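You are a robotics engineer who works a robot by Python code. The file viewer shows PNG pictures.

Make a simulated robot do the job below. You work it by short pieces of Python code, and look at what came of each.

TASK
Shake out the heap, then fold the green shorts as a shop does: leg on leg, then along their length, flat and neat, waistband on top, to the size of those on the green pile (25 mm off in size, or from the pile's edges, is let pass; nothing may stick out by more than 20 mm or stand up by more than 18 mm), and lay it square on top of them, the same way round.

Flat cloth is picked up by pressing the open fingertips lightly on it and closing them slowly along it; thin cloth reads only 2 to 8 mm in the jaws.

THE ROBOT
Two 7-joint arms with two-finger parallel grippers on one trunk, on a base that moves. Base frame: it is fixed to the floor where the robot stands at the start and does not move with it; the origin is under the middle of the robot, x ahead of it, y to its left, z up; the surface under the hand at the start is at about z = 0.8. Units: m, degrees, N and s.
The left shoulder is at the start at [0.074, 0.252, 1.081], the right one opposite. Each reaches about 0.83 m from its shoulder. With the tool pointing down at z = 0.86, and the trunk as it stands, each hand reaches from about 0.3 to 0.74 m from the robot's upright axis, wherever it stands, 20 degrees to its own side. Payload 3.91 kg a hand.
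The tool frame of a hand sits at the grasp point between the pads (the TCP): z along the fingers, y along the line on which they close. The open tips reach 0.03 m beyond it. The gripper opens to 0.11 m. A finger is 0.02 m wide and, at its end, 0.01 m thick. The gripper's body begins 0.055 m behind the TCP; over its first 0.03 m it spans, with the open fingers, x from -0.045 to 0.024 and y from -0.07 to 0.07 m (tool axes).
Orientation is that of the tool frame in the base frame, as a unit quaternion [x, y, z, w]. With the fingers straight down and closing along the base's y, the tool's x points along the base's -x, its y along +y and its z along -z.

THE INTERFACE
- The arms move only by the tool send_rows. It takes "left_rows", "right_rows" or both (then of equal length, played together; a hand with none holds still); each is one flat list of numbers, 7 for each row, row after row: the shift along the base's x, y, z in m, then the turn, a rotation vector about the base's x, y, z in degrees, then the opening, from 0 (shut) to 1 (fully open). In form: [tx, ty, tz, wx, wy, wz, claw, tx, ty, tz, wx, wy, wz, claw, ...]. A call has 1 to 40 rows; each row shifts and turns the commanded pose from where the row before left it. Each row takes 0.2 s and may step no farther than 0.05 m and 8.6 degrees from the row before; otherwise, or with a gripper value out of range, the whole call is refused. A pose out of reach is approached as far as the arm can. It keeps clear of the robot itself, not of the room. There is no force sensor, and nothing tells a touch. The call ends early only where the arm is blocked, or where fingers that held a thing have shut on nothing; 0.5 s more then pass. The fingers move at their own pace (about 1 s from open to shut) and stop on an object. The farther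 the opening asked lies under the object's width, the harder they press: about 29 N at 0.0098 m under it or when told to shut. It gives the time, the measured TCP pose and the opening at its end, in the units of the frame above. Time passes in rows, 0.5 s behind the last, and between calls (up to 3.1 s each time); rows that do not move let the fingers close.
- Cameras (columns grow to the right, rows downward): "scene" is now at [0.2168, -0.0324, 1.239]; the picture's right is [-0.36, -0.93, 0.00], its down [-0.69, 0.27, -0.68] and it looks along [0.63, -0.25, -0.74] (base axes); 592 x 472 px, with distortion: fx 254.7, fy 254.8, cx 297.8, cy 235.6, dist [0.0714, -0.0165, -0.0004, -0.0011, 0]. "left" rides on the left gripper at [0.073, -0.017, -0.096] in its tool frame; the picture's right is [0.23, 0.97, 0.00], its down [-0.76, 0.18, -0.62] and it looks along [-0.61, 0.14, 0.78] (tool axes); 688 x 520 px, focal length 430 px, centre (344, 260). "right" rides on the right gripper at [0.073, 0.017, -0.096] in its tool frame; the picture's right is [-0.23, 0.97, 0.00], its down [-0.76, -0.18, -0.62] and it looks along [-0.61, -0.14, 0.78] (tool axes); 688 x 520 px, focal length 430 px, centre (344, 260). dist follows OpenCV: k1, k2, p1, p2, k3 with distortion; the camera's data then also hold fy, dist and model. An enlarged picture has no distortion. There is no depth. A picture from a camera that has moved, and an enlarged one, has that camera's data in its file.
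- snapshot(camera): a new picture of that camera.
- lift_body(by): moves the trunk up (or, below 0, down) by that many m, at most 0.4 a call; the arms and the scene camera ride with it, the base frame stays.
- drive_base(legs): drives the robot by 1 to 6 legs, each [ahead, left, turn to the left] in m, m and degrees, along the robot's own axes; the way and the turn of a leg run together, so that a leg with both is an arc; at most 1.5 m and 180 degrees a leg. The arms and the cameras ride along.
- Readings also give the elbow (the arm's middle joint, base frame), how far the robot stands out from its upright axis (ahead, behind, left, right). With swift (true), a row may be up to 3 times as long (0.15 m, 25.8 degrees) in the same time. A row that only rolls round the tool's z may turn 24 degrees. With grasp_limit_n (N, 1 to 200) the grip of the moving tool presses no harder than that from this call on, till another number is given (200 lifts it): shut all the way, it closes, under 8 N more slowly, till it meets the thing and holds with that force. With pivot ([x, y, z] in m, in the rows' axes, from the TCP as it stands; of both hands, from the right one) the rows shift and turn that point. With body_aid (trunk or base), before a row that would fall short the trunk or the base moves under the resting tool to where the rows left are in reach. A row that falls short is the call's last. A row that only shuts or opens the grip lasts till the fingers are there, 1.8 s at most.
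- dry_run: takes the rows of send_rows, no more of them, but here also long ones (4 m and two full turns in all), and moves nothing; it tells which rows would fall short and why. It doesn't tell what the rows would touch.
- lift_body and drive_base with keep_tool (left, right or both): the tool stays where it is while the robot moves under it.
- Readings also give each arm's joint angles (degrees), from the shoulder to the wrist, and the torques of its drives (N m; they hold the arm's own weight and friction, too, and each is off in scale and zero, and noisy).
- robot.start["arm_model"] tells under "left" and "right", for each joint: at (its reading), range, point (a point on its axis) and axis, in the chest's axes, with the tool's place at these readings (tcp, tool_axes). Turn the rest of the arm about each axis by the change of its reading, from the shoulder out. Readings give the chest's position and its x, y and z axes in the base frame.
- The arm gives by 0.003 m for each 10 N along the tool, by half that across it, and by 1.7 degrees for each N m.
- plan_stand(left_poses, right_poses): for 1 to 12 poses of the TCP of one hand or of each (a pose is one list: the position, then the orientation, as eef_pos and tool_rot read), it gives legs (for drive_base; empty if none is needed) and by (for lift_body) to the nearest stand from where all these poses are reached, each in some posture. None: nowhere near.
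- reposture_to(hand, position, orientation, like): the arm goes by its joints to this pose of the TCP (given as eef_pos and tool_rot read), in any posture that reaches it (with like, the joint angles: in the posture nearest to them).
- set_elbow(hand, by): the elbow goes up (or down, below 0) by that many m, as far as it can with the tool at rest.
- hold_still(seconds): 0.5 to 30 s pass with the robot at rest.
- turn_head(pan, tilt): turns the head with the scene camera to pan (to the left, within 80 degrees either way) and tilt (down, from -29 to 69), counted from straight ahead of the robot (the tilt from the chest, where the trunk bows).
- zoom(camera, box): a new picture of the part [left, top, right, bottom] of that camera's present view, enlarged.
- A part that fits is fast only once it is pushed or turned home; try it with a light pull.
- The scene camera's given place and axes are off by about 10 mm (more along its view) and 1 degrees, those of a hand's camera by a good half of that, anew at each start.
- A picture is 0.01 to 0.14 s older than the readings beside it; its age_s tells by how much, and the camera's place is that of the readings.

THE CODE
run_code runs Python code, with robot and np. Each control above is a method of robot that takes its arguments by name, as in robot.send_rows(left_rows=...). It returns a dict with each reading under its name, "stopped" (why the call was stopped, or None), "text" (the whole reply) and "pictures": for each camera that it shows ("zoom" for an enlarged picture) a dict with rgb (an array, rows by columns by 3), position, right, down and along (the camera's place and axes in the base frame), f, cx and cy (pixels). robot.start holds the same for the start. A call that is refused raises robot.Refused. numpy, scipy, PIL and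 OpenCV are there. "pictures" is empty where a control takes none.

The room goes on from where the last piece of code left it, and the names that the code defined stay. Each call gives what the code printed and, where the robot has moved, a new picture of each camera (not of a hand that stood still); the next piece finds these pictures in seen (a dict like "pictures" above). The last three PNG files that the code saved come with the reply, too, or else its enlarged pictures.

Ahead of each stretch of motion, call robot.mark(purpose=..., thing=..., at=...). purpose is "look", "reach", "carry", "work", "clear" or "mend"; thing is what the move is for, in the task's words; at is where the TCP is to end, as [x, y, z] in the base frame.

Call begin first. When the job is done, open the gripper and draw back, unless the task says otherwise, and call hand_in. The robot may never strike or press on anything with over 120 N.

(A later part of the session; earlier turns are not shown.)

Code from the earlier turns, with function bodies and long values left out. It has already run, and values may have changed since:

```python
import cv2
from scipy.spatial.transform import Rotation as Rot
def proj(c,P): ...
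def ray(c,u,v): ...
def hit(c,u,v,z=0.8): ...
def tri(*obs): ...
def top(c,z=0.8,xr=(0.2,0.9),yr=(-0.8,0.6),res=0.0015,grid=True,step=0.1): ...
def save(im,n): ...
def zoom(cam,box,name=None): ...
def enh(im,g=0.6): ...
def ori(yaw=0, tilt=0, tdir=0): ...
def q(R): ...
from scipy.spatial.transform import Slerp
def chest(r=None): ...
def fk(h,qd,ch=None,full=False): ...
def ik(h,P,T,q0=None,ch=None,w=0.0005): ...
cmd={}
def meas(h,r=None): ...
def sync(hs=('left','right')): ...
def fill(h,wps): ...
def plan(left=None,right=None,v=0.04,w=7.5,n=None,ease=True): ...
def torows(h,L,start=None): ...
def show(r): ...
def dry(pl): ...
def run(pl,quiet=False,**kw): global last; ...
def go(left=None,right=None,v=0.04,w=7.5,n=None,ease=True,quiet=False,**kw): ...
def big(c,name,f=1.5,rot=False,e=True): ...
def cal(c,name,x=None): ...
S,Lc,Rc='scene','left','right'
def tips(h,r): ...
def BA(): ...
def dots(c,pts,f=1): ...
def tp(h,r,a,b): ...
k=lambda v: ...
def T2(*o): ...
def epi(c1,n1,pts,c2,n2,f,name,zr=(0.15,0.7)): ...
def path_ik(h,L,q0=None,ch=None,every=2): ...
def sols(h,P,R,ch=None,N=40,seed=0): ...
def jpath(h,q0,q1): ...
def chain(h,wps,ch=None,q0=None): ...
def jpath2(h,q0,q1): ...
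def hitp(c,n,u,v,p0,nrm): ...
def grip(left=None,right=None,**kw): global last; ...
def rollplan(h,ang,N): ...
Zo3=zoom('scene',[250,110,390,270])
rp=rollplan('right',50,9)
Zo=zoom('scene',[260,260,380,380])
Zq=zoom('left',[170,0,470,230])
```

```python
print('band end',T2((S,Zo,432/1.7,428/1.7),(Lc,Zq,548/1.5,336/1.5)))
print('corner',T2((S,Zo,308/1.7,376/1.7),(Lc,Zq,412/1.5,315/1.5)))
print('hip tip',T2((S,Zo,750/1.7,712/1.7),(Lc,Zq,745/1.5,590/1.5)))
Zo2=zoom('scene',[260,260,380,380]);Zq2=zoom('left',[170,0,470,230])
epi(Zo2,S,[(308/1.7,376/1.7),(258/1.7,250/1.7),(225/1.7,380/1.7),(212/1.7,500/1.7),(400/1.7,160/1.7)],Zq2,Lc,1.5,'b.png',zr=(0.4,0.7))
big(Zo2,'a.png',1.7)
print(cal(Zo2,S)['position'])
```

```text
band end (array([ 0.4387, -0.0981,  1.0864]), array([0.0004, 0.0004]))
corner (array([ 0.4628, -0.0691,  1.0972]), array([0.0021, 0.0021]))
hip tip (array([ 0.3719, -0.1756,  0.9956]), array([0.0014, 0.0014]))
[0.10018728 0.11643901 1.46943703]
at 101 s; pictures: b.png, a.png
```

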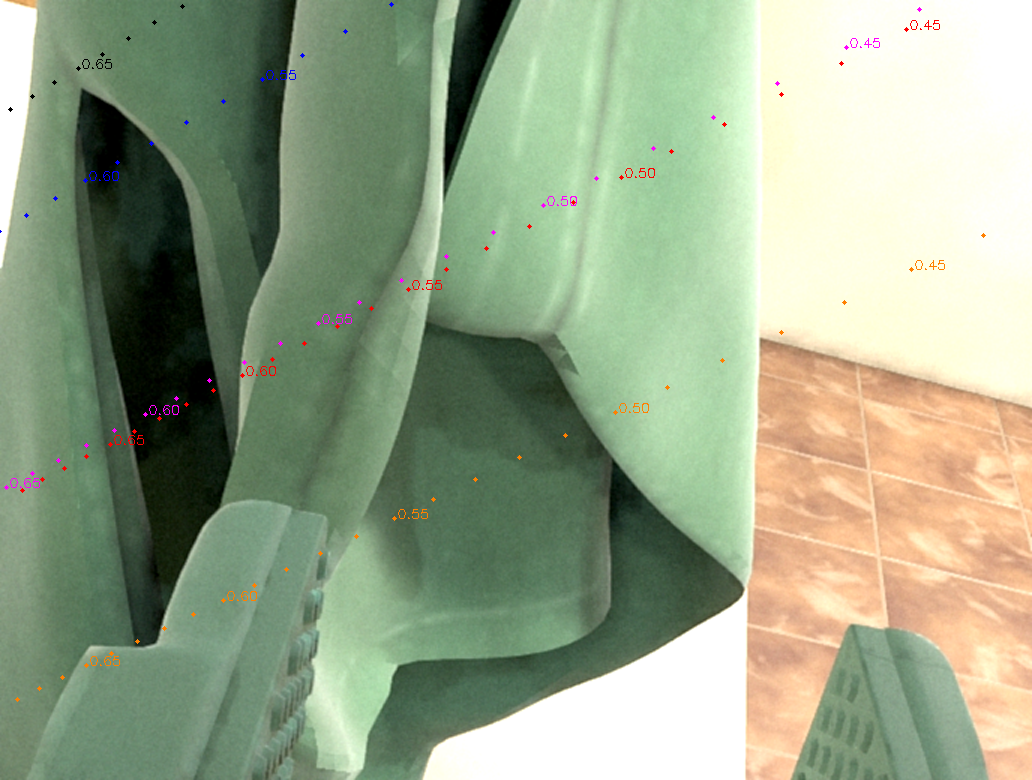

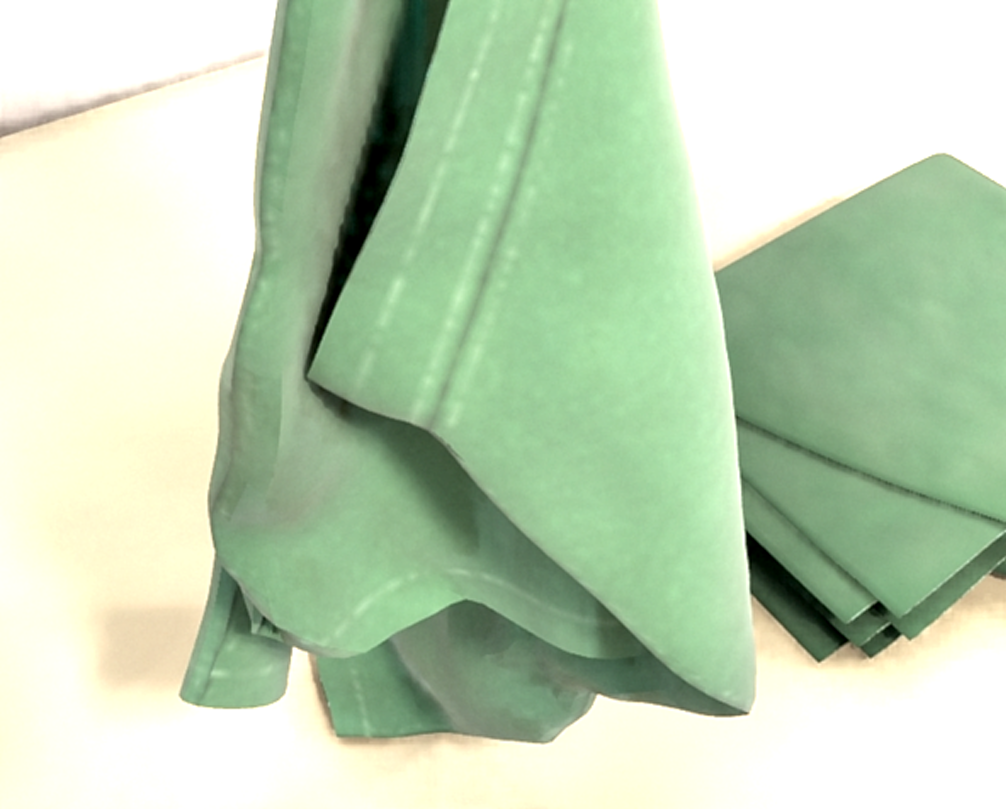

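```python
def curve_tri(c1,n1,pts1,c2,n2,poly2):
    a=cal(c1,n1);b=cal(c2,n2);poly2=np.array(poly2,float)
    dense=np.concatenate([np.linspace(poly2[i],poly2[i+1],30) for i in range(len(poly2)-1)])
    out=[]
    for u,v in pts1:
        best=min((tri((a,u,v),(b,x,y)) for x,y in dense),key=lambda t:t[1][0]);out.append(np.r_[best[0],best[1][0]])
    return np.round(out,3)
print('band edge');print(curve_tri(Zq2,Lc,np.array([(445,200),(470,120),(495,50),(515,0)])/1.5,Zo2,S,np.array([(308,376),(330,320),(365,240),(400,160),(425,80),(445,0)])/1.7))
print('band line');print(curve_tri(Zq2,Lc,np.array([(570,290),(590,190),(605,90),(615,0)])/1.5,Zo2,S,np.array([(432,428),(470,320),(505,220),(540,100),(566,0)])/1.7))
print('piece seam');print(curve_tri(Zq2,Lc,np.array([(445,10),(435,150),(405,250),(360,350),(310,470)])/1.5,Zo2,S,np.array([(285,0),(268,200),(258,290),(235,370),(222,470),(218,520)])/1.7))
Zt=zoom('scene',[255,170,385,300]);big(Zt,'a.png',1.7)
Zu=zoom('right',[150,0,380,180]);big(Zu,'b.png',1.5)
```

```text
band edge
[[ 0.459 -0.072  1.116  0.   ]
 [ 0.458 -0.076  1.128  0.   ]
 [ 0.456 -0.079  1.139  0.   ]
 [ 0.454 -0.081  1.146  0.   ]]
band line
[[ 0.436 -0.099  1.096  0.   ]
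 [ 0.437 -0.105  1.113  0.   ]
 [ 0.438 -0.112  1.129  0.   ]
 [ 0.441 -0.118  1.142  0.   ]]
piece seam
[[ 0.461 -0.053  1.149  0.   ]
 [ 0.458 -0.048  1.131  0.   ]
 [ 0.461 -0.045  1.116  0.   ]
 [ 0.466 -0.045  1.098  0.   ]
 [ 0.472 -0.045  1.073  0.   ]]
at 101 s; pictures: a.png, b.png
```

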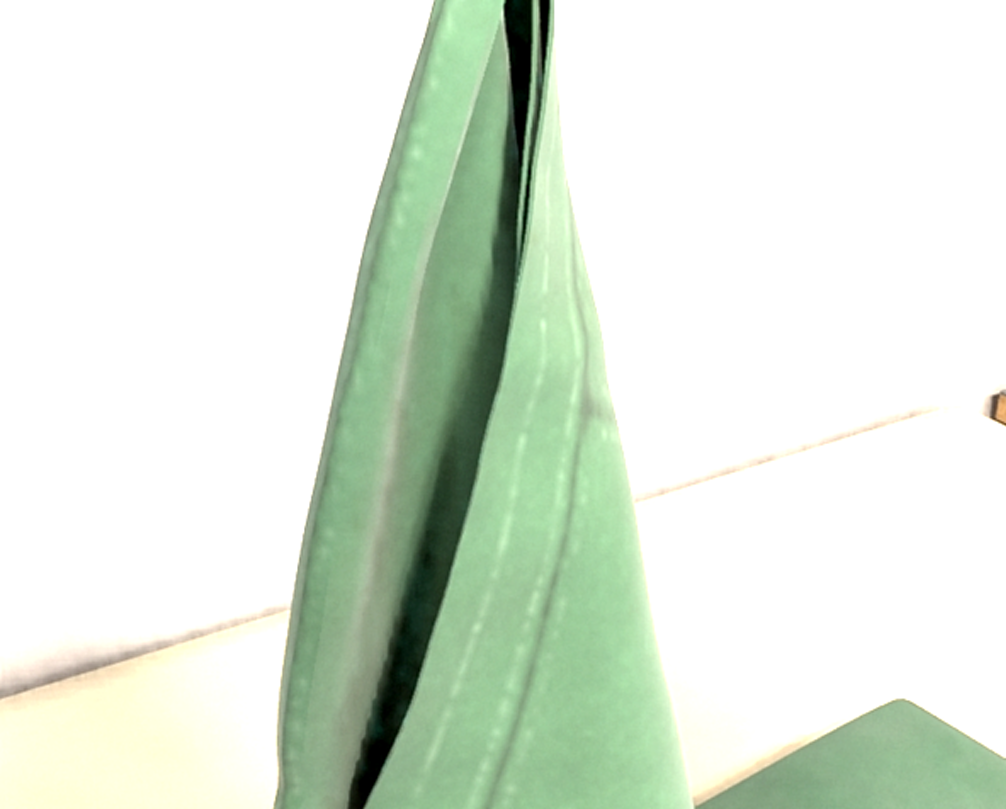

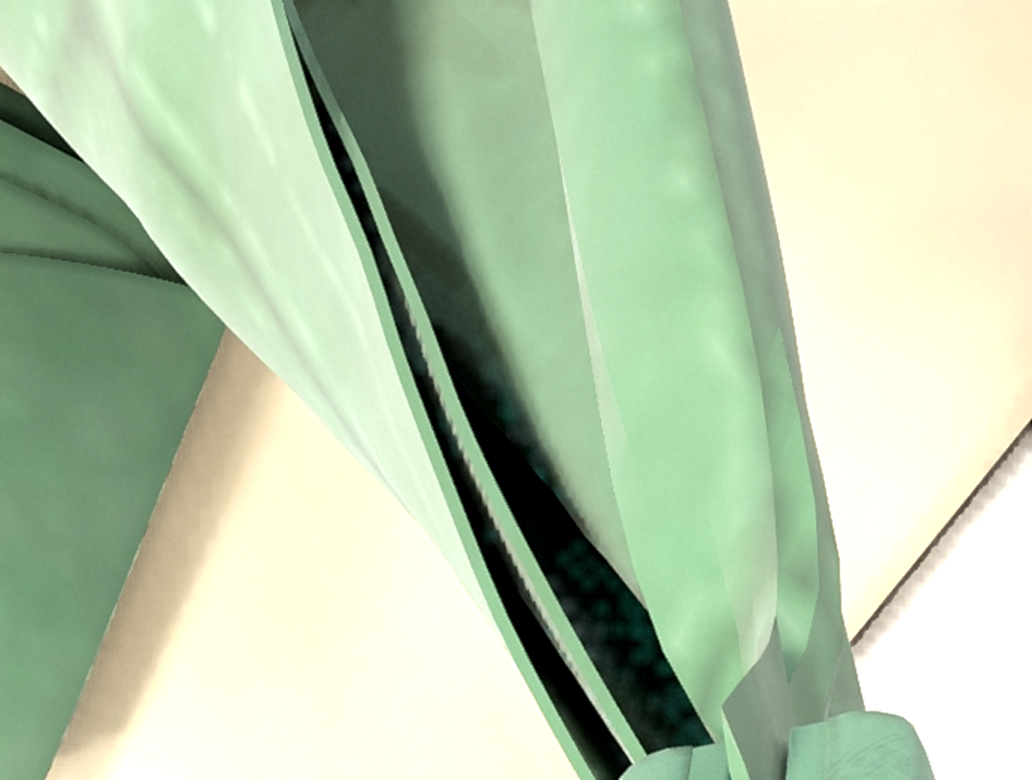

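```python
print('band edge');print(curve_tri(Zu,Rc,np.array([(280,0),(320,140),(365,250),(400,390),(450,510),(510,640)])/1.5,Zt,S,np.array([(365,809),(420,680),(460,540),(495,400),(515,290),(530,200),(548,70),(552,0)])/1.7))
print('piece ridge');print(curve_tri(Zu,Rc,np.array([(532,0),(560,150),(585,320),(612,480)])/1.5,Zt,S,np.array([(340,800),(375,600),(400,400),(425,260),(470,110),(500,20)])/1.7))
# rays of the scene edge against the sphere-like guess y(z)
for u,v in ((420,680),(460,540),(495,400)):
    print((u,v),[hitp(Zt,S,u/1.7,v/1.7,[x,0,0],[1,0,0]) for x in (0.435,0.445,0.455)])
```

```text
band edge
[[ 0.451 -0.122  1.303  0.   ]
 [ 0.454 -0.127  1.321  0.   ]
 [ 0.463 -0.134  1.322  0.   ]
 [ 0.461 -0.136  1.349  0.   ]
 [ 0.47  -0.143  1.354  0.   ]
 [ 0.486 -0.155  1.353  0.   ]]
piece ridge
[[ 0.464 -0.103  1.322  0.   ]
 [ 0.468 -0.11   1.336  0.   ]
 [ 0.468 -0.117  1.358  0.   ]
 [ 0.473 -0.125  1.371  0.   ]]
(420, 680) [array([ 0.435 , -0.0859,  1.1989]), array([ 0.445 , -0.0919,  1.1908]), array([ 0.455 , -0.098 ,  1.1827])]
(460, 540) [array([ 0.435 , -0.0979,  1.2429]), array([ 0.445 , -0.1043,  1.2362]), array([ 0.455 , -0.1107,  1.2294])]
(495, 400) [array([ 0.435 , -0.1077,  1.2849]), array([ 0.445 , -0.1144,  1.2794]), array([ 0.455 , -0.1211,  1.2738])]
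at 101 s; pictures: none, as the robot has not moved
```

```python
Rl=ori(122,85,-58);dl=Rl[:,2]
G=np.array([0.434,-0.1025,1.19])
pl=plan(left=[([0.392,0.0,1.185],ori(113,85,-67),0.52),(G-0.07*dl,Rl,0.52)],v=0.03)
pl2={'left':pl['left']+[(G,Rl,0.52),(G+[0.005,0.012,-0.08],ori(105,85,-75),0.3)]}
print(path_ik('left',pl2['left']))
if dry(pl2):
    robot.mark(purpose='reach',thing='other waistband corner of the green shorts',at=[float(a) for a in G])
    run(pl)
    Zq=zoom('left',[170,0,510,260]);big(Zq,'a.png',1.5)
```

```text
(array([  46.,  -12.,  -48.,   84., -124.,   37.,  -30.]), np.float64(0.0064))
dry 9 every row is in reach
t 103.5 stopped None
left [ 0.3954 -0.0428  1.1981] err [-0.0016  0.0006  0.002 ] 0.5 gap 0.058 q [122.7, -1.7, -118.7, 110.6, -9.7, -49.5, -48.0] tq [16.97, 3.88, 7.44, -2.71, -0.51, -0.5, 0.1]
right [ 0.4548 -0.1245  1.4499] err [-0.0027 -0.0001  0.0017] 0.1 gap 0.0031 q [-29.8, 135.2, 79.2, 85.6, -71.8, 96.4, -102.0] tq [21.21, 6.29, 6.34, -4.3, -0.55, -0.76, 0.18]
base [0.0015, 0.1568, 0.3] chest [-0.0131, 0.16, 1.2594]
at 104 s; pictures: scene, left, a.png
```

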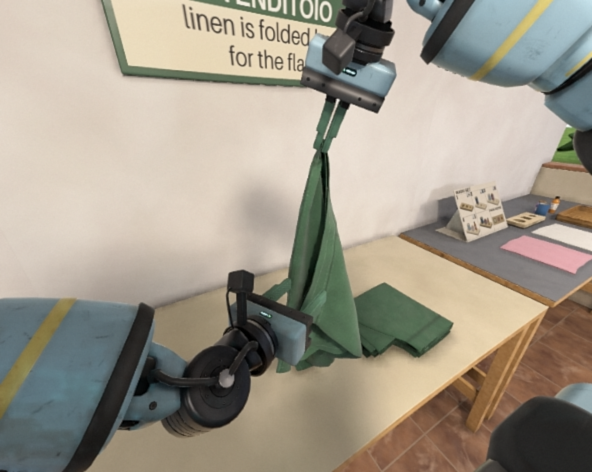

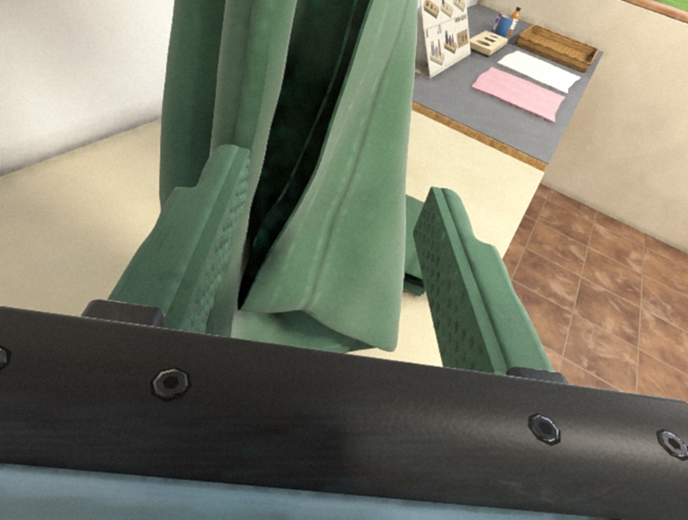

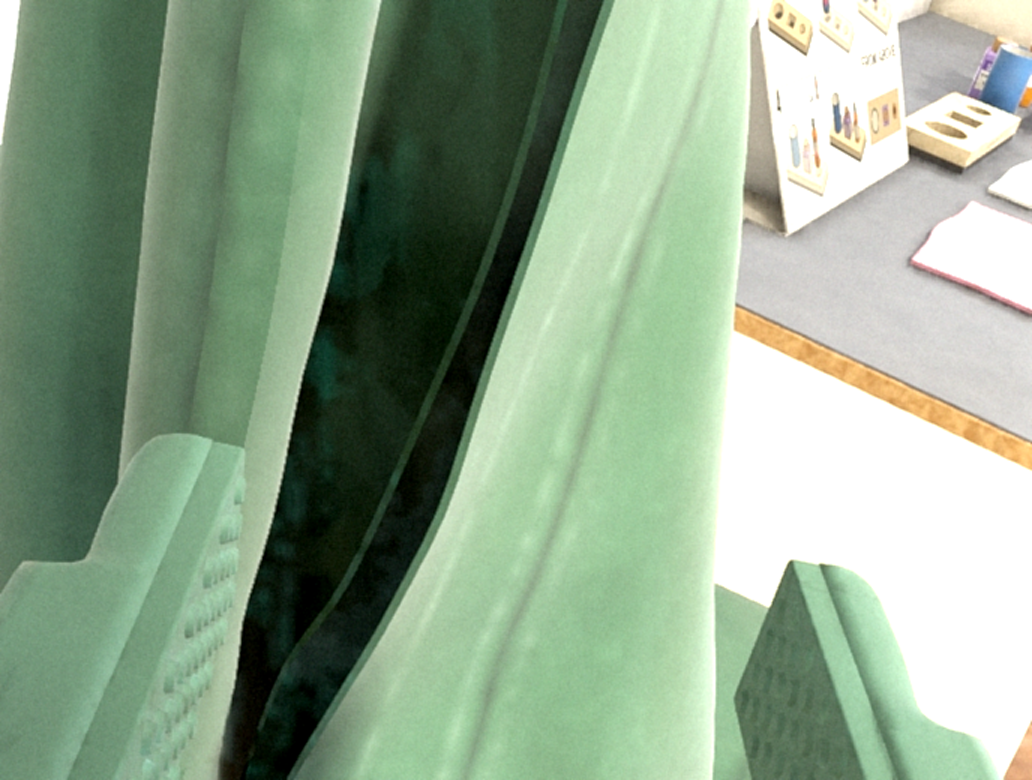

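```python
E=curve_tri(Zq,Lc,np.array([(600,30),(560,170),(520,290),(480,400),(440,520),(380,640),(300,770)])/1.5,Zt,S,np.array([(300,960),(365,809),(420,680),(460,540),(495,400),(515,290)])/1.7);print(E)
Rg_=curve_tri(Zq,Lc,np.array([(375,10),(345,200),(305,360),(275,500),(245,620)])/1.5,Zt,S,np.array([(310,950),(335,800),(370,600),(400,400),(425,260)])/1.7);print(Rg_)
im=cv2.resize(enh(Zq['rgb']),None,fx=1.5,fy=1.5,interpolation=cv2.INTER_CUBIC);c=cal(Zq,Lc)
for back,col in ((0.04,(255,0,0)),(0.02,(0,0,255)),(0.0,(255,0,255))):
    for b in (-1,1):
        pts=[G-back*dl+Rl@np.array([a*0.01,b*(0.029+e),0.03]) for a,e in((1,0),(1,0.01),(-1,0.01),(-1,0))]
        cv2.polylines(im,[(proj(c,np.array(pts))*1.5).astype(np.int32)],True,col,2)
save(im,'a.png')
nl=-Rl[:,1]
print('n',nl,[(round(float((e[:3]-G)@nl),3),round(float((e[:3]-G)@dl),3),e[2]) for e in E]);print([(round(float((e[:3]-G)@nl),3),round(float((e[:3]-G)@dl),3),e[2]) for e in Rg_])
```

```text
[[ 0.428 -0.092  1.242  0.   ]
 [ 0.426 -0.087  1.23   0.   ]
 [ 0.425 -0.083  1.218  0.   ]
 [ 0.425 -0.079  1.206  0.   ]
 [ 0.423 -0.072  1.194  0.   ]
 [ 0.424 -0.066  1.178  0.   ]
 [ 0.429 -0.061  1.156  0.   ]]
[[ 0.445 -0.076  1.24   0.   ]
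 [ 0.441 -0.071  1.223  0.   ]
 [ 0.443 -0.07   1.205  0.   ]
 [ 0.442 -0.066  1.188  0.   ]
 [ 0.443 -0.064  1.171  0.   ]]
n [8.48048096e-01 5.29919264e-01 1.83617320e-16] [(0.0, -0.017, np.float64(1.242)), (0.001, -0.021, np.float64(1.23)), (0.003, -0.024, np.float64(1.218)), (0.005, -0.026, np.float64(1.206)), (0.007, -0.032, np.float64(1.194)), (0.011, -0.035, np.float64(1.178)), (0.018, -0.035, np.float64(1.156))]
[(0.023, -0.021, np.float64(1.24)), (0.023, -0.026, np.float64(1.223)), (0.025, -0.024, np.float64(1.205)), (0.026, -0.026, np.float64(1.188)), (0.028, -0.026, np.float64(1.171))]
at 104 s; pictures: a.png
```

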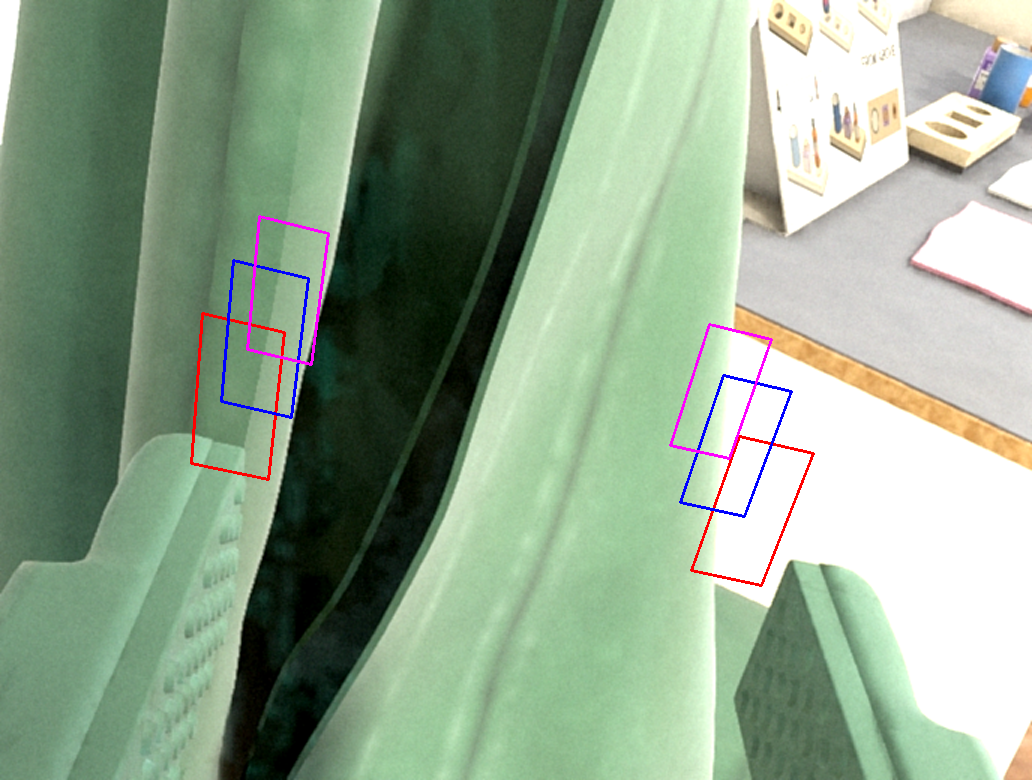

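```python
Lq=seen['left']
print('corner',T2((S,Zo2,308/1.7,376/1.7),(Lc,Lq,242,310)),'band end',T2((S,Zo2,432/1.7,428/1.7),(Lc,Lq,303,309),(Lc,Zq2,548/1.5,336/1.5)))
def loc(p): return np.round([(p-G)@nl,(p-G)@dl,p[2]],3)
for name,pts in (('outer',[(560,170),(520,290),(480,400),(440,520),(380,640)]),('inner',[(520,170),(475,290),(430,400),(375,520),(300,640)]),('ridge',[(350,170),(325,290),(295,400),(272,520),(240,640)])):
    for dep in ((-0.015,0.0) if name!='ridge' else (-0.025,-0.01)):
        print(name,dep,[tuple(loc(hitp(Zq,Lc,u/1.5,v/1.5,G+dep*dl,dl))[[0,2]].tolist()) for u,v in pts])
print(loc(np.array([0.4628,-0.0691,1.0972])),loc(np.array([0.4387,-0.0981,1.0864])),loc(np.array([0.454,-0.081,1.146])),loc(np.array([0.441,-0.118,1.142])))
```

```text
corner (array([ 0.4307, -0.0516,  1.1317]), array([0.0014, 0.0014])) band end (array([ 0.435 , -0.0992,  1.0867]), array([0.0035, 0.0066, 0.0036]))
outer -0.015 [(0.001, 1.228), (0.003, 1.214), (0.004, 1.2), (0.006, 1.184), (0.011, 1.164)]
outer 0.0 [(0.0, 1.223), (0.002, 1.208), (0.004, 1.193), (0.006, 1.174), (0.011, 1.152)]
inner -0.015 [(0.005, 1.227), (0.008, 1.213), (0.01, 1.199), (0.014, 1.182), (0.022, 1.161)]
inner 0.0 [(0.005, 1.222), (0.007, 1.207), (0.01, 1.191), (0.015, 1.172), (0.023, 1.15)]
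ridge -0.025 [(0.023, 1.226), (0.024, 1.214), (0.025, 1.201), (0.026, 1.185), (0.029, 1.167)]
ridge -0.01 [(0.024, 1.221), (0.025, 1.207), (0.027, 1.193), (0.028, 1.175), (0.03, 1.155)]
[ 0.042 -0.005  1.097] [0.006 0.008 1.086] [ 0.028 -0.004  1.146] [-0.002  0.021  1.142]
at 104 s; pictures: none, as the robot has not moved
```

```python
G1=G-0.0135*nl-0.006*dl;G1[2]=1.222
G1=G1+np.array([0.0016,-0.0006,-0.002])
pl=plan(left=[(G1-0.05*dl,Rl,0.45),(G1,Rl,0.45)],v=[0.02,0.016])
if dry(pl):
    robot.mark(purpose='reach',thing='other waistband corner of the green shorts',at=[float(a) for a in G1])
    run(pl)
    Zq=zoom('left',[150,60,520,350]);big(Zq,'a.png',1.5)
```

```text
dry 6 every row is in reach
t 107.3 stopped None
left [ 0.4193 -0.1052  1.2222] err [-0.0017 -0.      0.0022] 0.3 gap 0.05 q [124.0, -10.2, -116.4, 95.8, -4.5, -41.5, -48.0] tq [18.24, 5.62, 7.16, -2.8, -0.41, -0.71, 0.0]
right [ 0.455  -0.1248  1.4499] err [-0.0025 -0.0004  0.0017] 0.1 gap 0.0031 q [-29.6, 135.2, 79.3, 85.6, -71.8, 96.5, -101.9] tq [21.78, 6.19, 6.31, -4.38, -0.54, -0.71, 0.17]
base [0.0016, 0.1568, 0.3] chest [-0.0126, 0.1598, 1.2591]
at 107 s; pictures: scene, left, a.png
```

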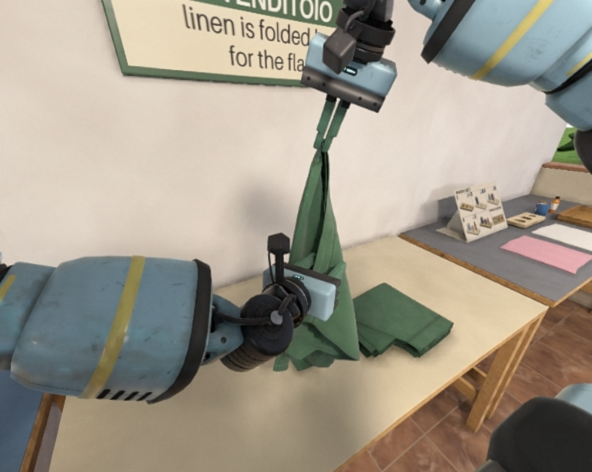

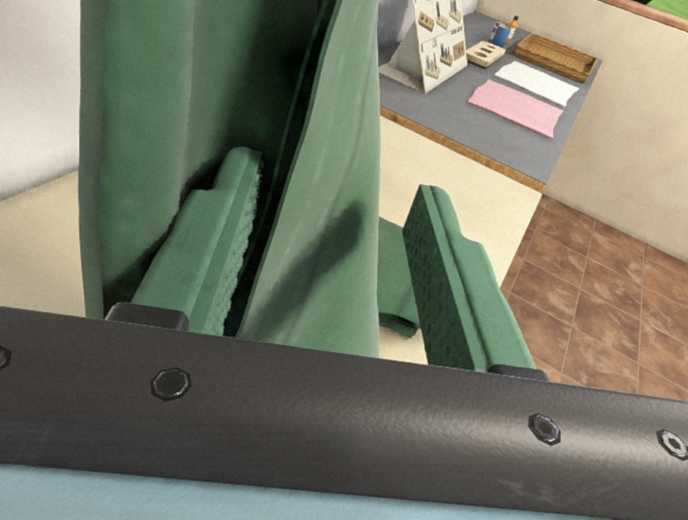

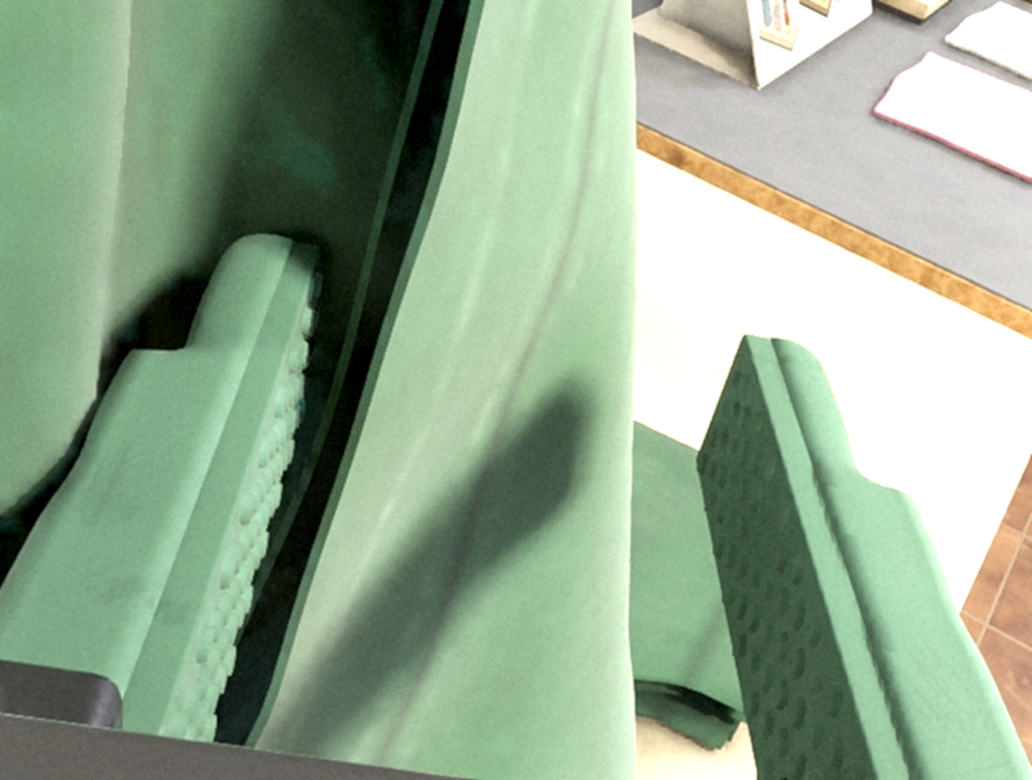

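```python
off=np.array([0.0016,0,-0.002])
pl=plan(left=[(np.array([0.4365,-0.094,1.17])+off,ori(108,85,-72),0.42),(np.array([0.443,-0.080,1.116])+off,ori(92,85,-88),0.38)],v=0.016,w=4.5)
if dry(pl):
    robot.mark(purpose='reach',thing='other waistband corner of the green shorts',at=[0.443,-0.08,1.116])
    run(pl)
    Zq=zoom('left',[150,60,520,350]);big(Zq,'a.png',1.5)
    Zo=zoom('scene',[250,250,380,380]);big(Zo,'b.png',1.6)
```

```text
dry 9 every row is in reach
t 110.9 stopped None
left [ 0.4429 -0.0794  1.1151] err [-0.0017  0.0006  0.0011] 0.4 gap 0.0409 q [70.5, 1.1, -74.4, 76.9, -64.5, 21.1, -55.4] tq [20.4, -2.19, 7.58, 2.56, 0.15, -0.64, 0.09]
right [ 0.4548 -0.1249  1.4499] err [-0.0027 -0.0005  0.0017] 0.1 gap 0.0031 q [-29.9, 135.2, 79.2, 85.6, -71.8, 96.4, -102.0] tq [20.75, 6.92, 6.12, -4.32, -0.55, -0.8, 0.18]
base [0.0015, 0.1568, 0.3] chest [-0.0133, 0.16, 1.2596]
at 112 s; pictures: scene, left, a.png, b.png
```

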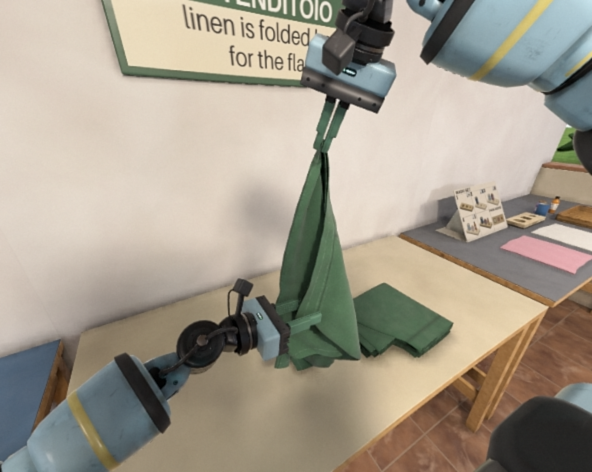

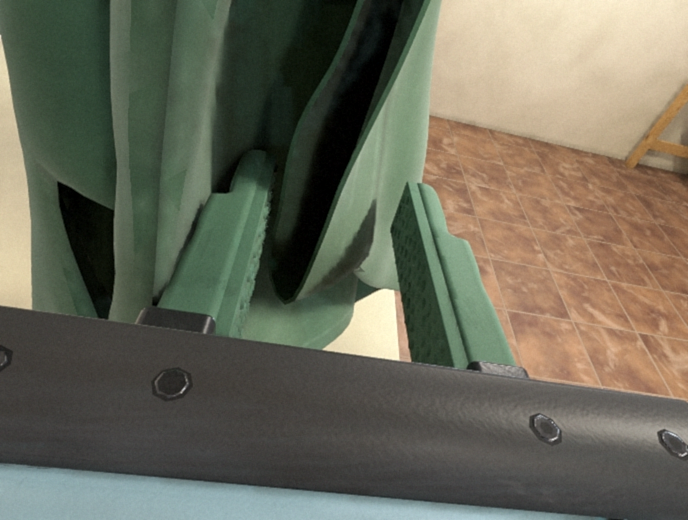

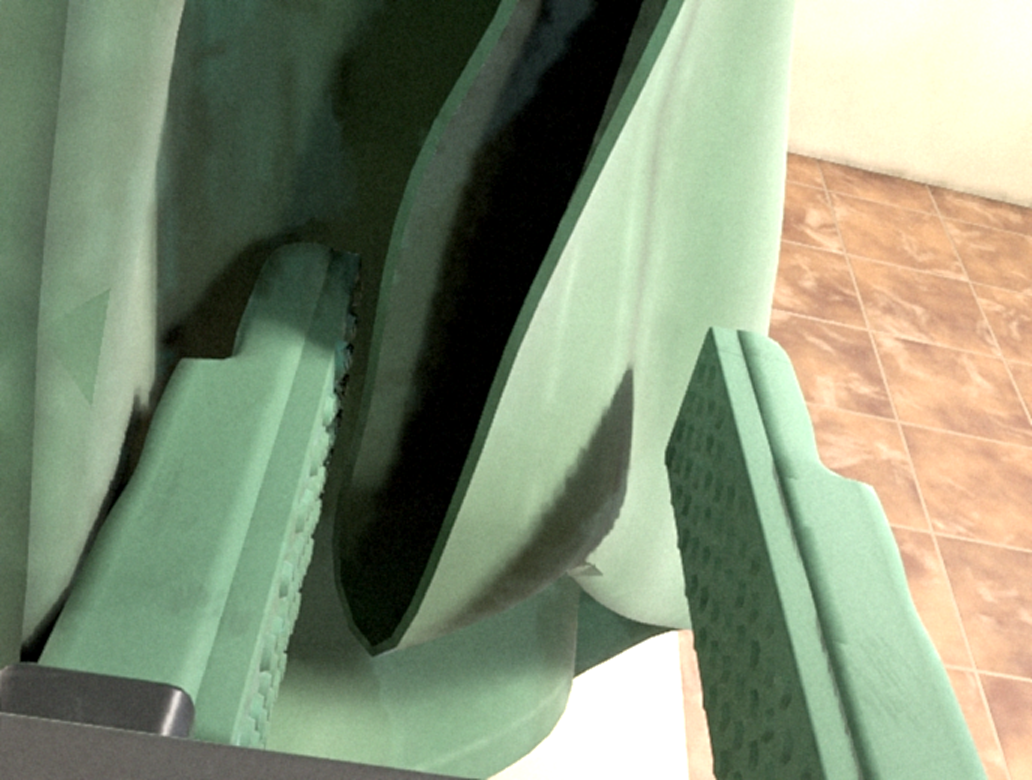

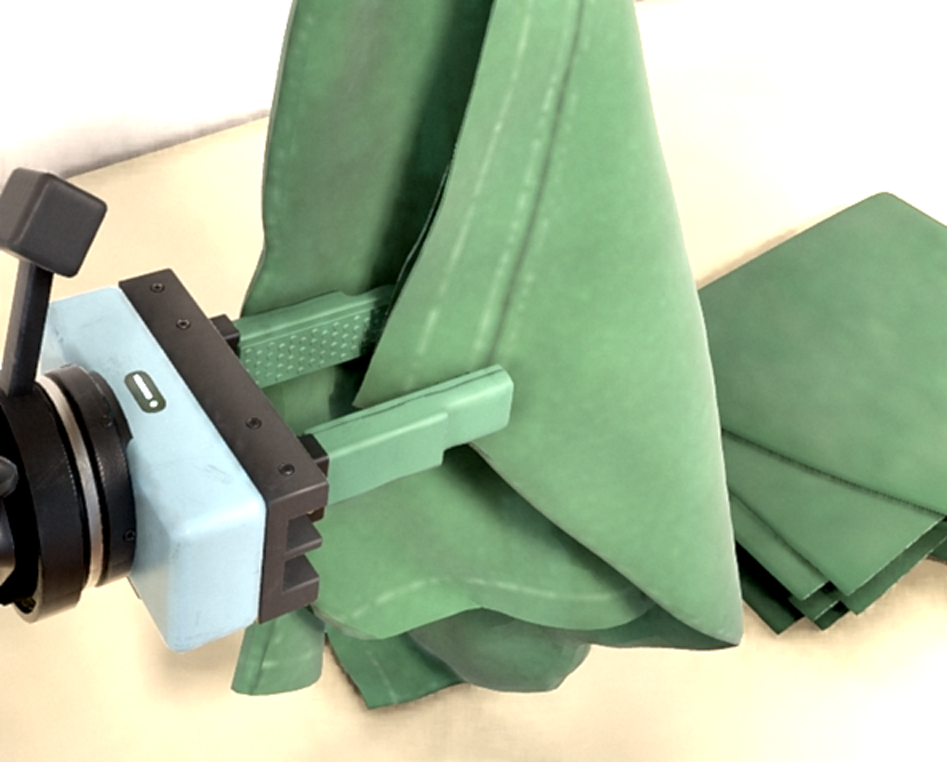

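```python
cc,e=T2((Lc,Zq,375/1.5,653/1.5),(S,Zo,356/1.6,406/1.6));P,R=meas('left');print(cc,e,'in tool',R.T@(cc-P))
robot.mark(purpose='reach',thing='other waistband corner of the green shorts',at=[0.446,-0.078,1.11])
Pn=cmd['left'][0]+np.array([0.003,0.003,np.clip(cc[2]+0.012-P[2],-0.012,0)]);print(Pn)
run({'left':[(Pn,cmd['left'][1],0.3)]},quiet=True) if False else None
last=robot.send_rows(left_rows=[float(a) for a in np.r_[Pn-cmd['left'][0],0,0,0,0.3]]+[0,0,0,0,0,0,0.0]);cmd['left']=(Pn,cmd['left'][1],0.0);show(last)
```

```text
[ 0.4538 -0.0722  1.0963] [0.0006 0.0006] in tool [-0.01929039 -0.01124682 -0.00504774]
[ 0.4476 -0.077   1.1072]
t 112.7 stopped None
left [ 0.4455 -0.0764  1.1093] err [-0.0021  0.0006  0.0021] 0.5 gap 0.0032 q [69.5, 1.2, -73.5, 76.3, -64.1, 22.0, -57.1] tq [20.38, -1.99, 7.62, 2.24, 0.12, -0.48, 0.13]
right [ 0.4546 -0.1249  1.45  ] err [-0.0029 -0.0005  0.0018] 0.1 gap 0.0031 q [-29.8, 135.2, 79.2, 85.6, -71.8, 96.4, -102.0] tq [20.79, 6.72, 6.23, -4.39, -0.55, -0.82, 0.19]
base [0.0015, 0.1568, 0.3] chest [-0.0134, 0.1599, 1.2596]
at 113 s; pictures: scene, left
```

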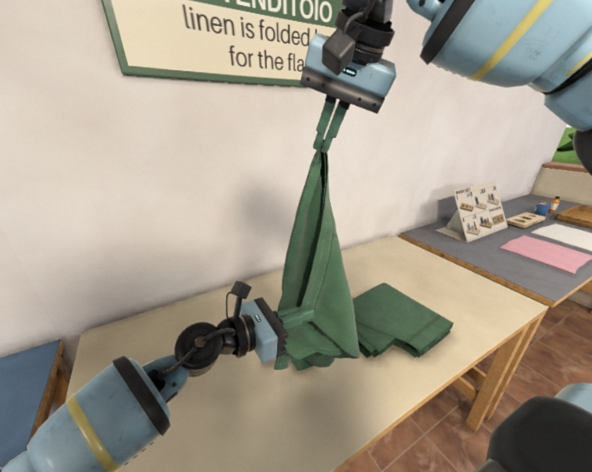

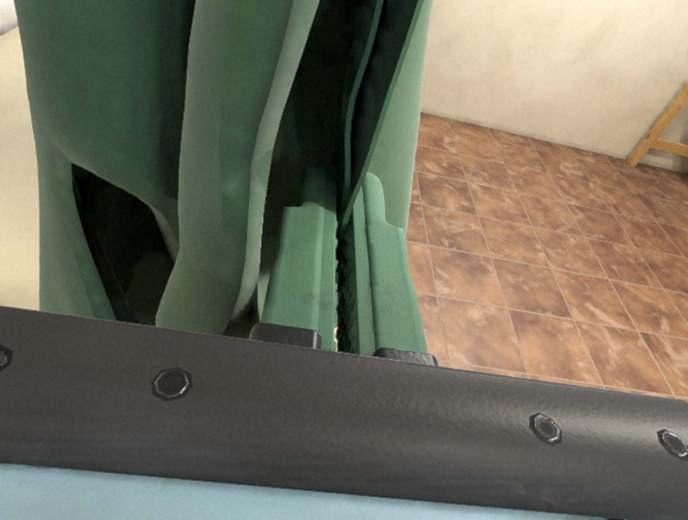

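```python
RH=ori(90,28,0)
Pr,Rr_,_=cmd['right'];gr=Pr+0.022*Rr_[:,2]
Pl,Rl_,_=cmd['left']
N=18
u=np.arange(1,N+1)/N;u=0.5*(u+(u-np.sin(2*np.pi*u)/(2*np.pi)))
v0=Pl-gr;a0=np.arctan2(v0[2],v0[1]);r0=np.hypot(v0[1],v0[2]);print(v0,np.degrees(a0),r0)
sl=Slerp([0,1],Rot.from_matrix([Rl_,RH]))
lp=[]
for a in u:
    ang=a0*(1-a);r=r0-0.012*np.sin(np.pi*a)+(0.318-r0)*a
    P=gr+np.array([v0[0]*(1-a)-0.02*np.sin(np.pi*a),r*np.cos(ang),r*np.sin(ang)])
    lp.append((P,sl(a).as_matrix(),0.0))
rp=rollplan('right',230,N)
print(np.round(rp[-1][1],2),np.round(lp[-1][0],3))
pl={'left':lp,'right':rp}
print(path_ik('left',lp),path_ik('right',rp))
if dry(pl):
    robot.mark(purpose='work',thing='green shorts (spread them by the waistband)',at=[float(a) for a in lp[-1][0]])
    run(pl)
    last=robot.turn_head(pan=-14,tilt=28)
```

```text
[-0.02019148  0.04656472 -0.32157353] -81.76068465722481 0.3249273889576126
[[ 0.05 -0.88  0.47]
 [-1.   -0.04  0.04]
 [-0.01 -0.47 -0.88]] [0.468 0.194 1.429]
(array([ 150.,   11., -105.,   74.,  -65.,   87.,  -31.]), np.float64(0.0)) (array([-14., 141.,  54.,  85., -58.,  84., 122.]), np.float64(0.0))
dry 18 every row is in reach
t 118.1 stopped None
left [0.4656 0.1951 1.4304] err [-0.0022  0.0007  0.0016] 0.6 gap 0.0032 q [150.6, 10.7, -105.8, 74.2, -64.2, 86.7, -30.7] tq [17.2, 4.04, 5.41, -4.63, -0.49, -0.14, 0.01]
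right [ 0.4551 -0.1247  1.4498] err [-0.0024 -0.0003  0.0016] 0.4 gap 0.0031 q [-14.7, 140.0, 54.6, 85.2, -58.1, 84.5, 122.3] tq [18.33, 7.42, 5.37, -6.44, -0.43, -0.51, 0.19]
base [0.0015, 0.1568, 0.3] chest [-0.0134, 0.16, 1.2597]
at 119 s; pictures: scene, right, left
```

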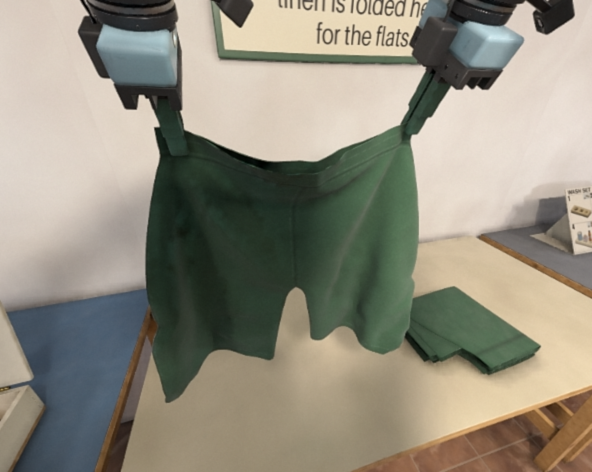

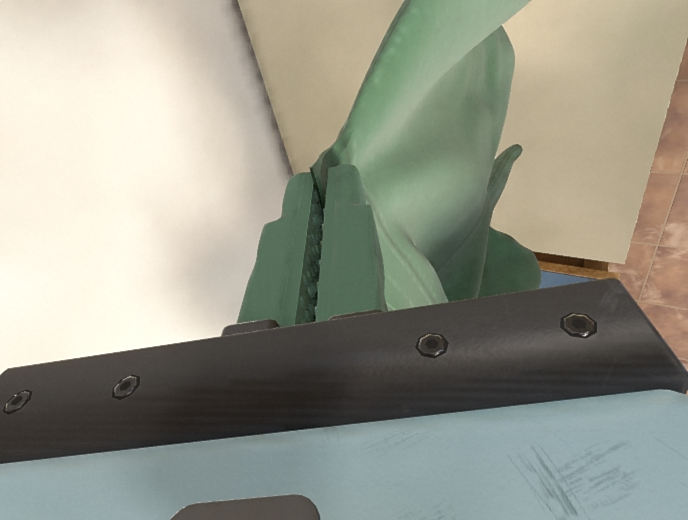

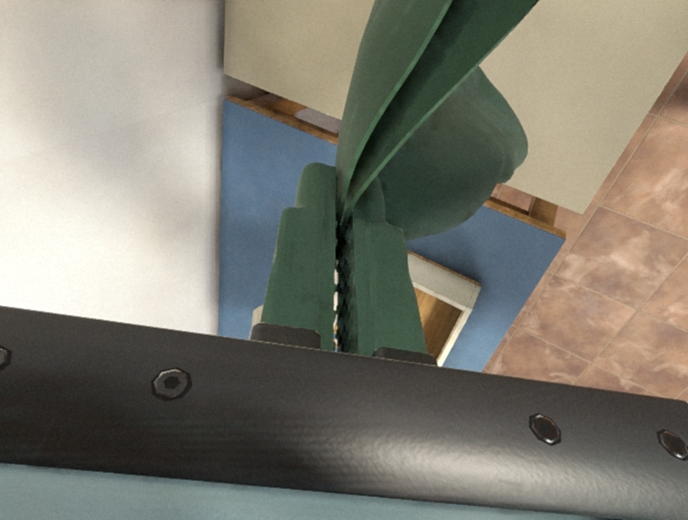

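```python
Za_=zoom('scene',[140,90,440,260]);big(Za_,'a.png',1.8)
Zb_=zoom('scene',[290,240,450,380]);big(Zb_,'b.png',1.6)
Zc_=zoom('scene',[130,250,300,420]);big(Zc_,'c.png',1.6)
```

```text
at 124 s; pictures: a.png, b.png, c.png
```

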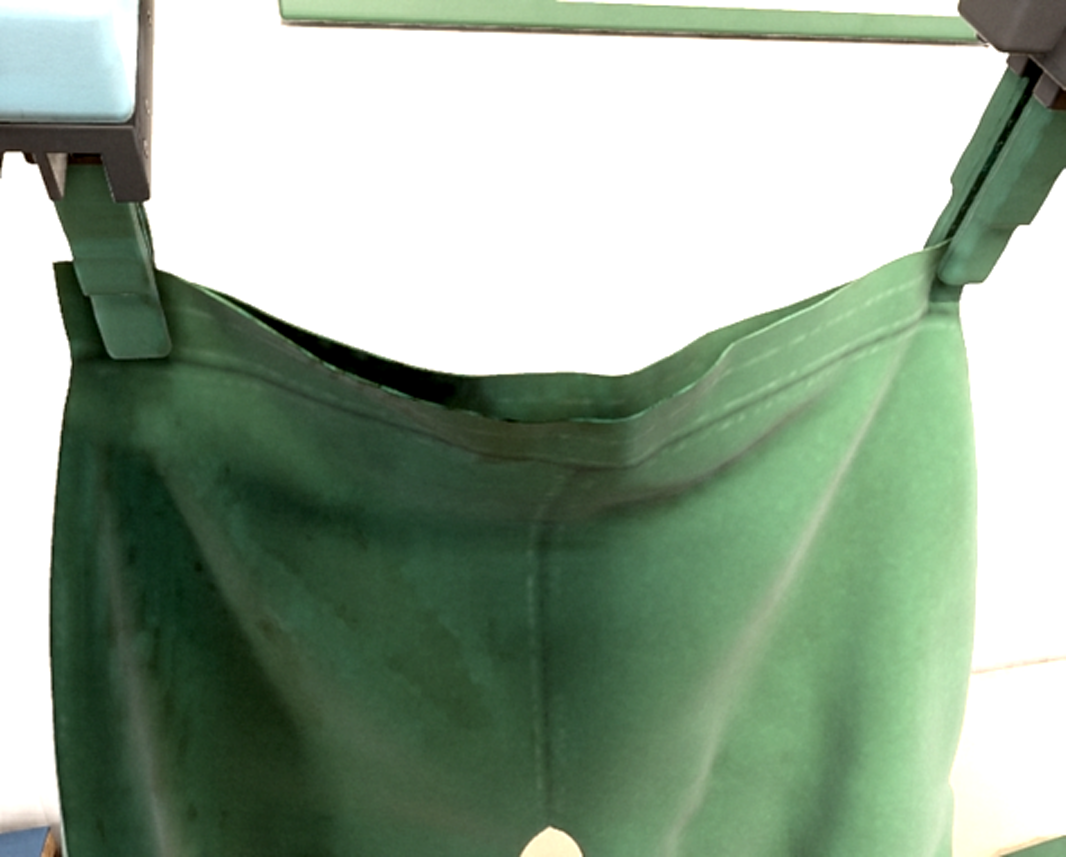

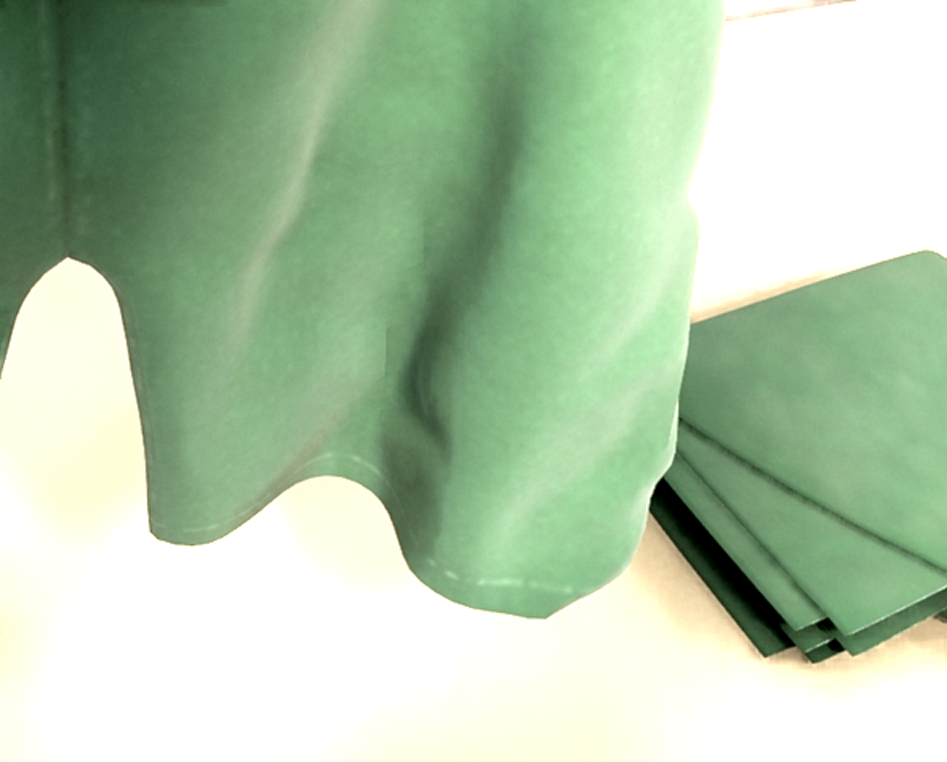

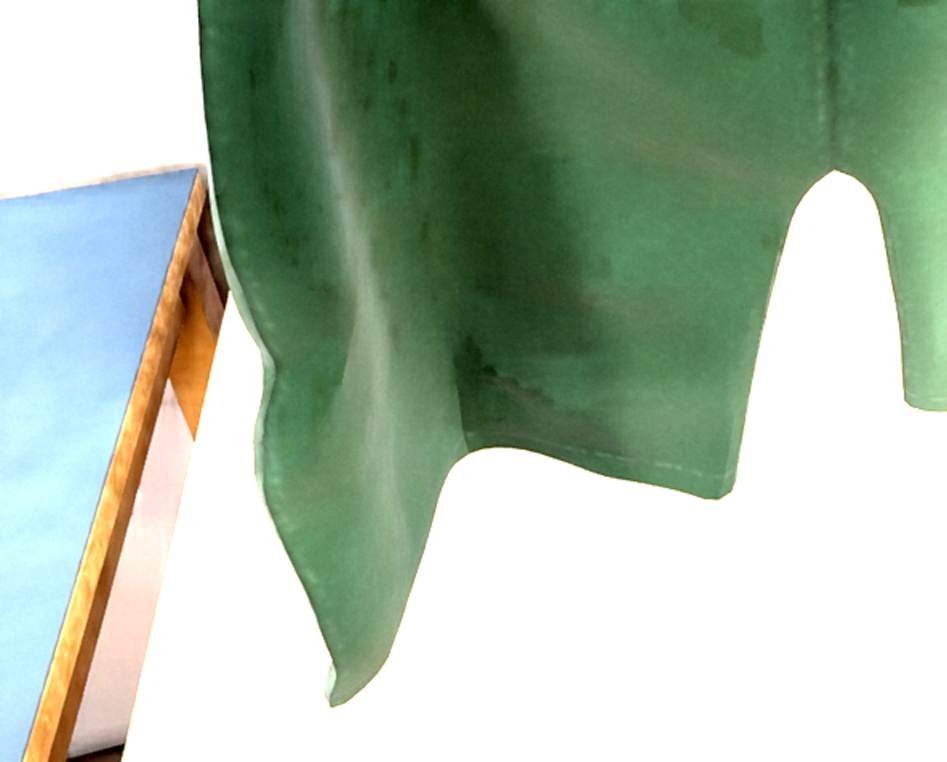

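```python
far=[(158,270),(260,310),(360,352),(450,375),(530,373),(620,376),(710,333),(840,285),(940,245)]
near=[(158,270),(260,318),(340,372),(430,403),(520,421),(630,420),(700,385),(735,342),(850,283),(940,245)]
for nm,pts,xs in (('far',far,None),('near',near,None)):
    Q=np.array([hitp(Za_,S,u/1.8,v/1.8,[0.465,0,0],[1,0,0]) for u,v in pts]);print(nm,np.round(Q[[0,len(Q)//2,-1]],3),'len',np.linalg.norm(np.diff(Q,axis=0),axis=1).sum(),'chord',np.linalg.norm(Q[0]-Q[-1]))
tq0=np.array(last['left_joint torques'])
robot.mark(purpose='work',thing='green shorts (draw the waistband straight)',at=[0.468,0.215,1.429])
go(left=[(cmd['left'][0]+[0,0.021,0],None,0)],right=[(cmd['right'][0]+[0,-0.004,0],RH,0)],v=0.008)
```

```text
far [[ 0.465  0.186  1.427]
 [ 0.465  0.058  1.388]
 [ 0.465 -0.114  1.431]] len 0.31599893543963 chord 0.3002266477180199
near [[ 0.465  0.186  1.427]
 [ 0.465  0.016  1.367]
 [ 0.465 -0.114  1.431]] len 0.33204077105406005 chord 0.3002266477180199
t 124.9 stopped None
left [0.4648 0.2143 1.4307] err [-0.003  -0.0011  0.0019] 0.6 gap 0.0032 q [151.7, 13.8, -107.1, 77.0, -63.6, 85.6, -31.7] tq [17.0, 4.44, 4.51, -5.12, -0.84, 1.22, -0.02]
right [ 0.4541 -0.1274  1.4507] err [-0.0034  0.001   0.0025] 0.7 gap 0.0031 q [-13.9, 140.7, 53.5, 85.5, -58.8, 84.7, 124.7] tq [18.62, 4.7, 4.14, -7.0, -1.1, 0.09, 0.18]
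base [0.0015, 0.1568, 0.3] chest [-0.0136, 0.1599, 1.2597]
at 125 s; pictures: scene, left
```

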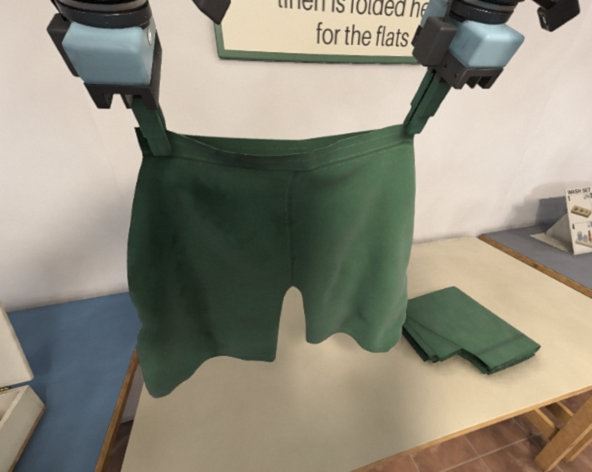

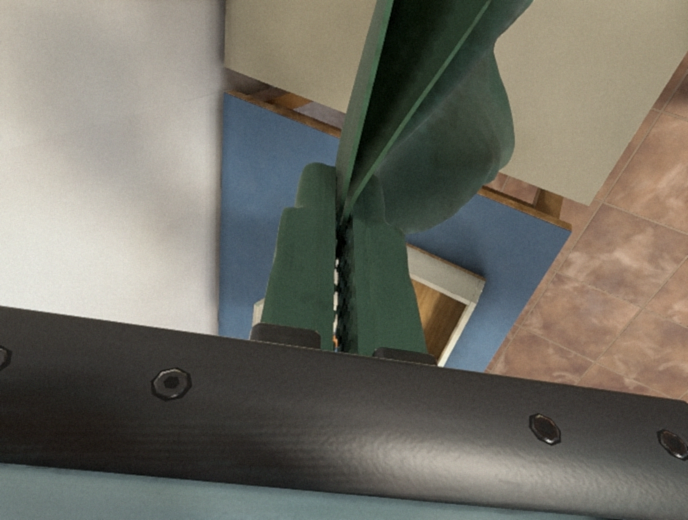

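```python
PL=cmd['left'][0]+[0,-0.008,0];PR=cmd['right'][0]+[0,0.002,0]
def both(seq):
    return {'left':[(PL+np.array(d),ori(90,t,0),0.0) for d,t in seq],'right':[(PR+np.array(d),ori(90,t,0),0.0) for d,t in seq]}
A=((-0.025,0,0.0),26);B=((0.065,0,-0.075),44)
seq=[((0,0,0),28),B,B,A,A,B,B,A,A,B,B,A,A,((0.0,0,-0.02),28)]
pl=both(seq)
print(path_ik('left',pl['left']),path_ik('right',pl['right']))
if dry(pl):
    robot.mark(purpose='work',thing='green shorts (shake out)',at=[float(a) for a in pl['left'][-1][0]])
    run(pl,swift=True)
```

```text
(array([ 146.,   15., -101.,   79.,  -70.,   88.,  -28.]), np.float64(0.0)) (array([-19., 137.,  59.,  89., -65.,  86., 129.]), np.float64(0.0))
dry 14 every row is in reach
t 132.6 stopped None
left [0.4673 0.2083 1.41  ] err [-0.0005  0.0009  0.0012] 0.5 gap 0.0032 q [150.7, 13.8, -107.8, 79.7, -64.6, 83.4, -29.3] tq [16.42, 3.18, 5.35, -4.83, -0.51, 0.2, 0.01]
right [ 0.4563 -0.1271  1.4289] err [-0.0012 -0.0007  0.0007] 0.3 gap 0.0031 q [-13.7, 139.5, 51.8, 89.6, -60.1, 81.8, 126.7] tq [17.73, 7.5, 5.45, -6.43, -0.58, -0.45, 0.11]
base [0.0015, 0.1568, 0.3] chest [-0.0131, 0.16, 1.2594]
at 133 s; pictures: scene, right, left
```

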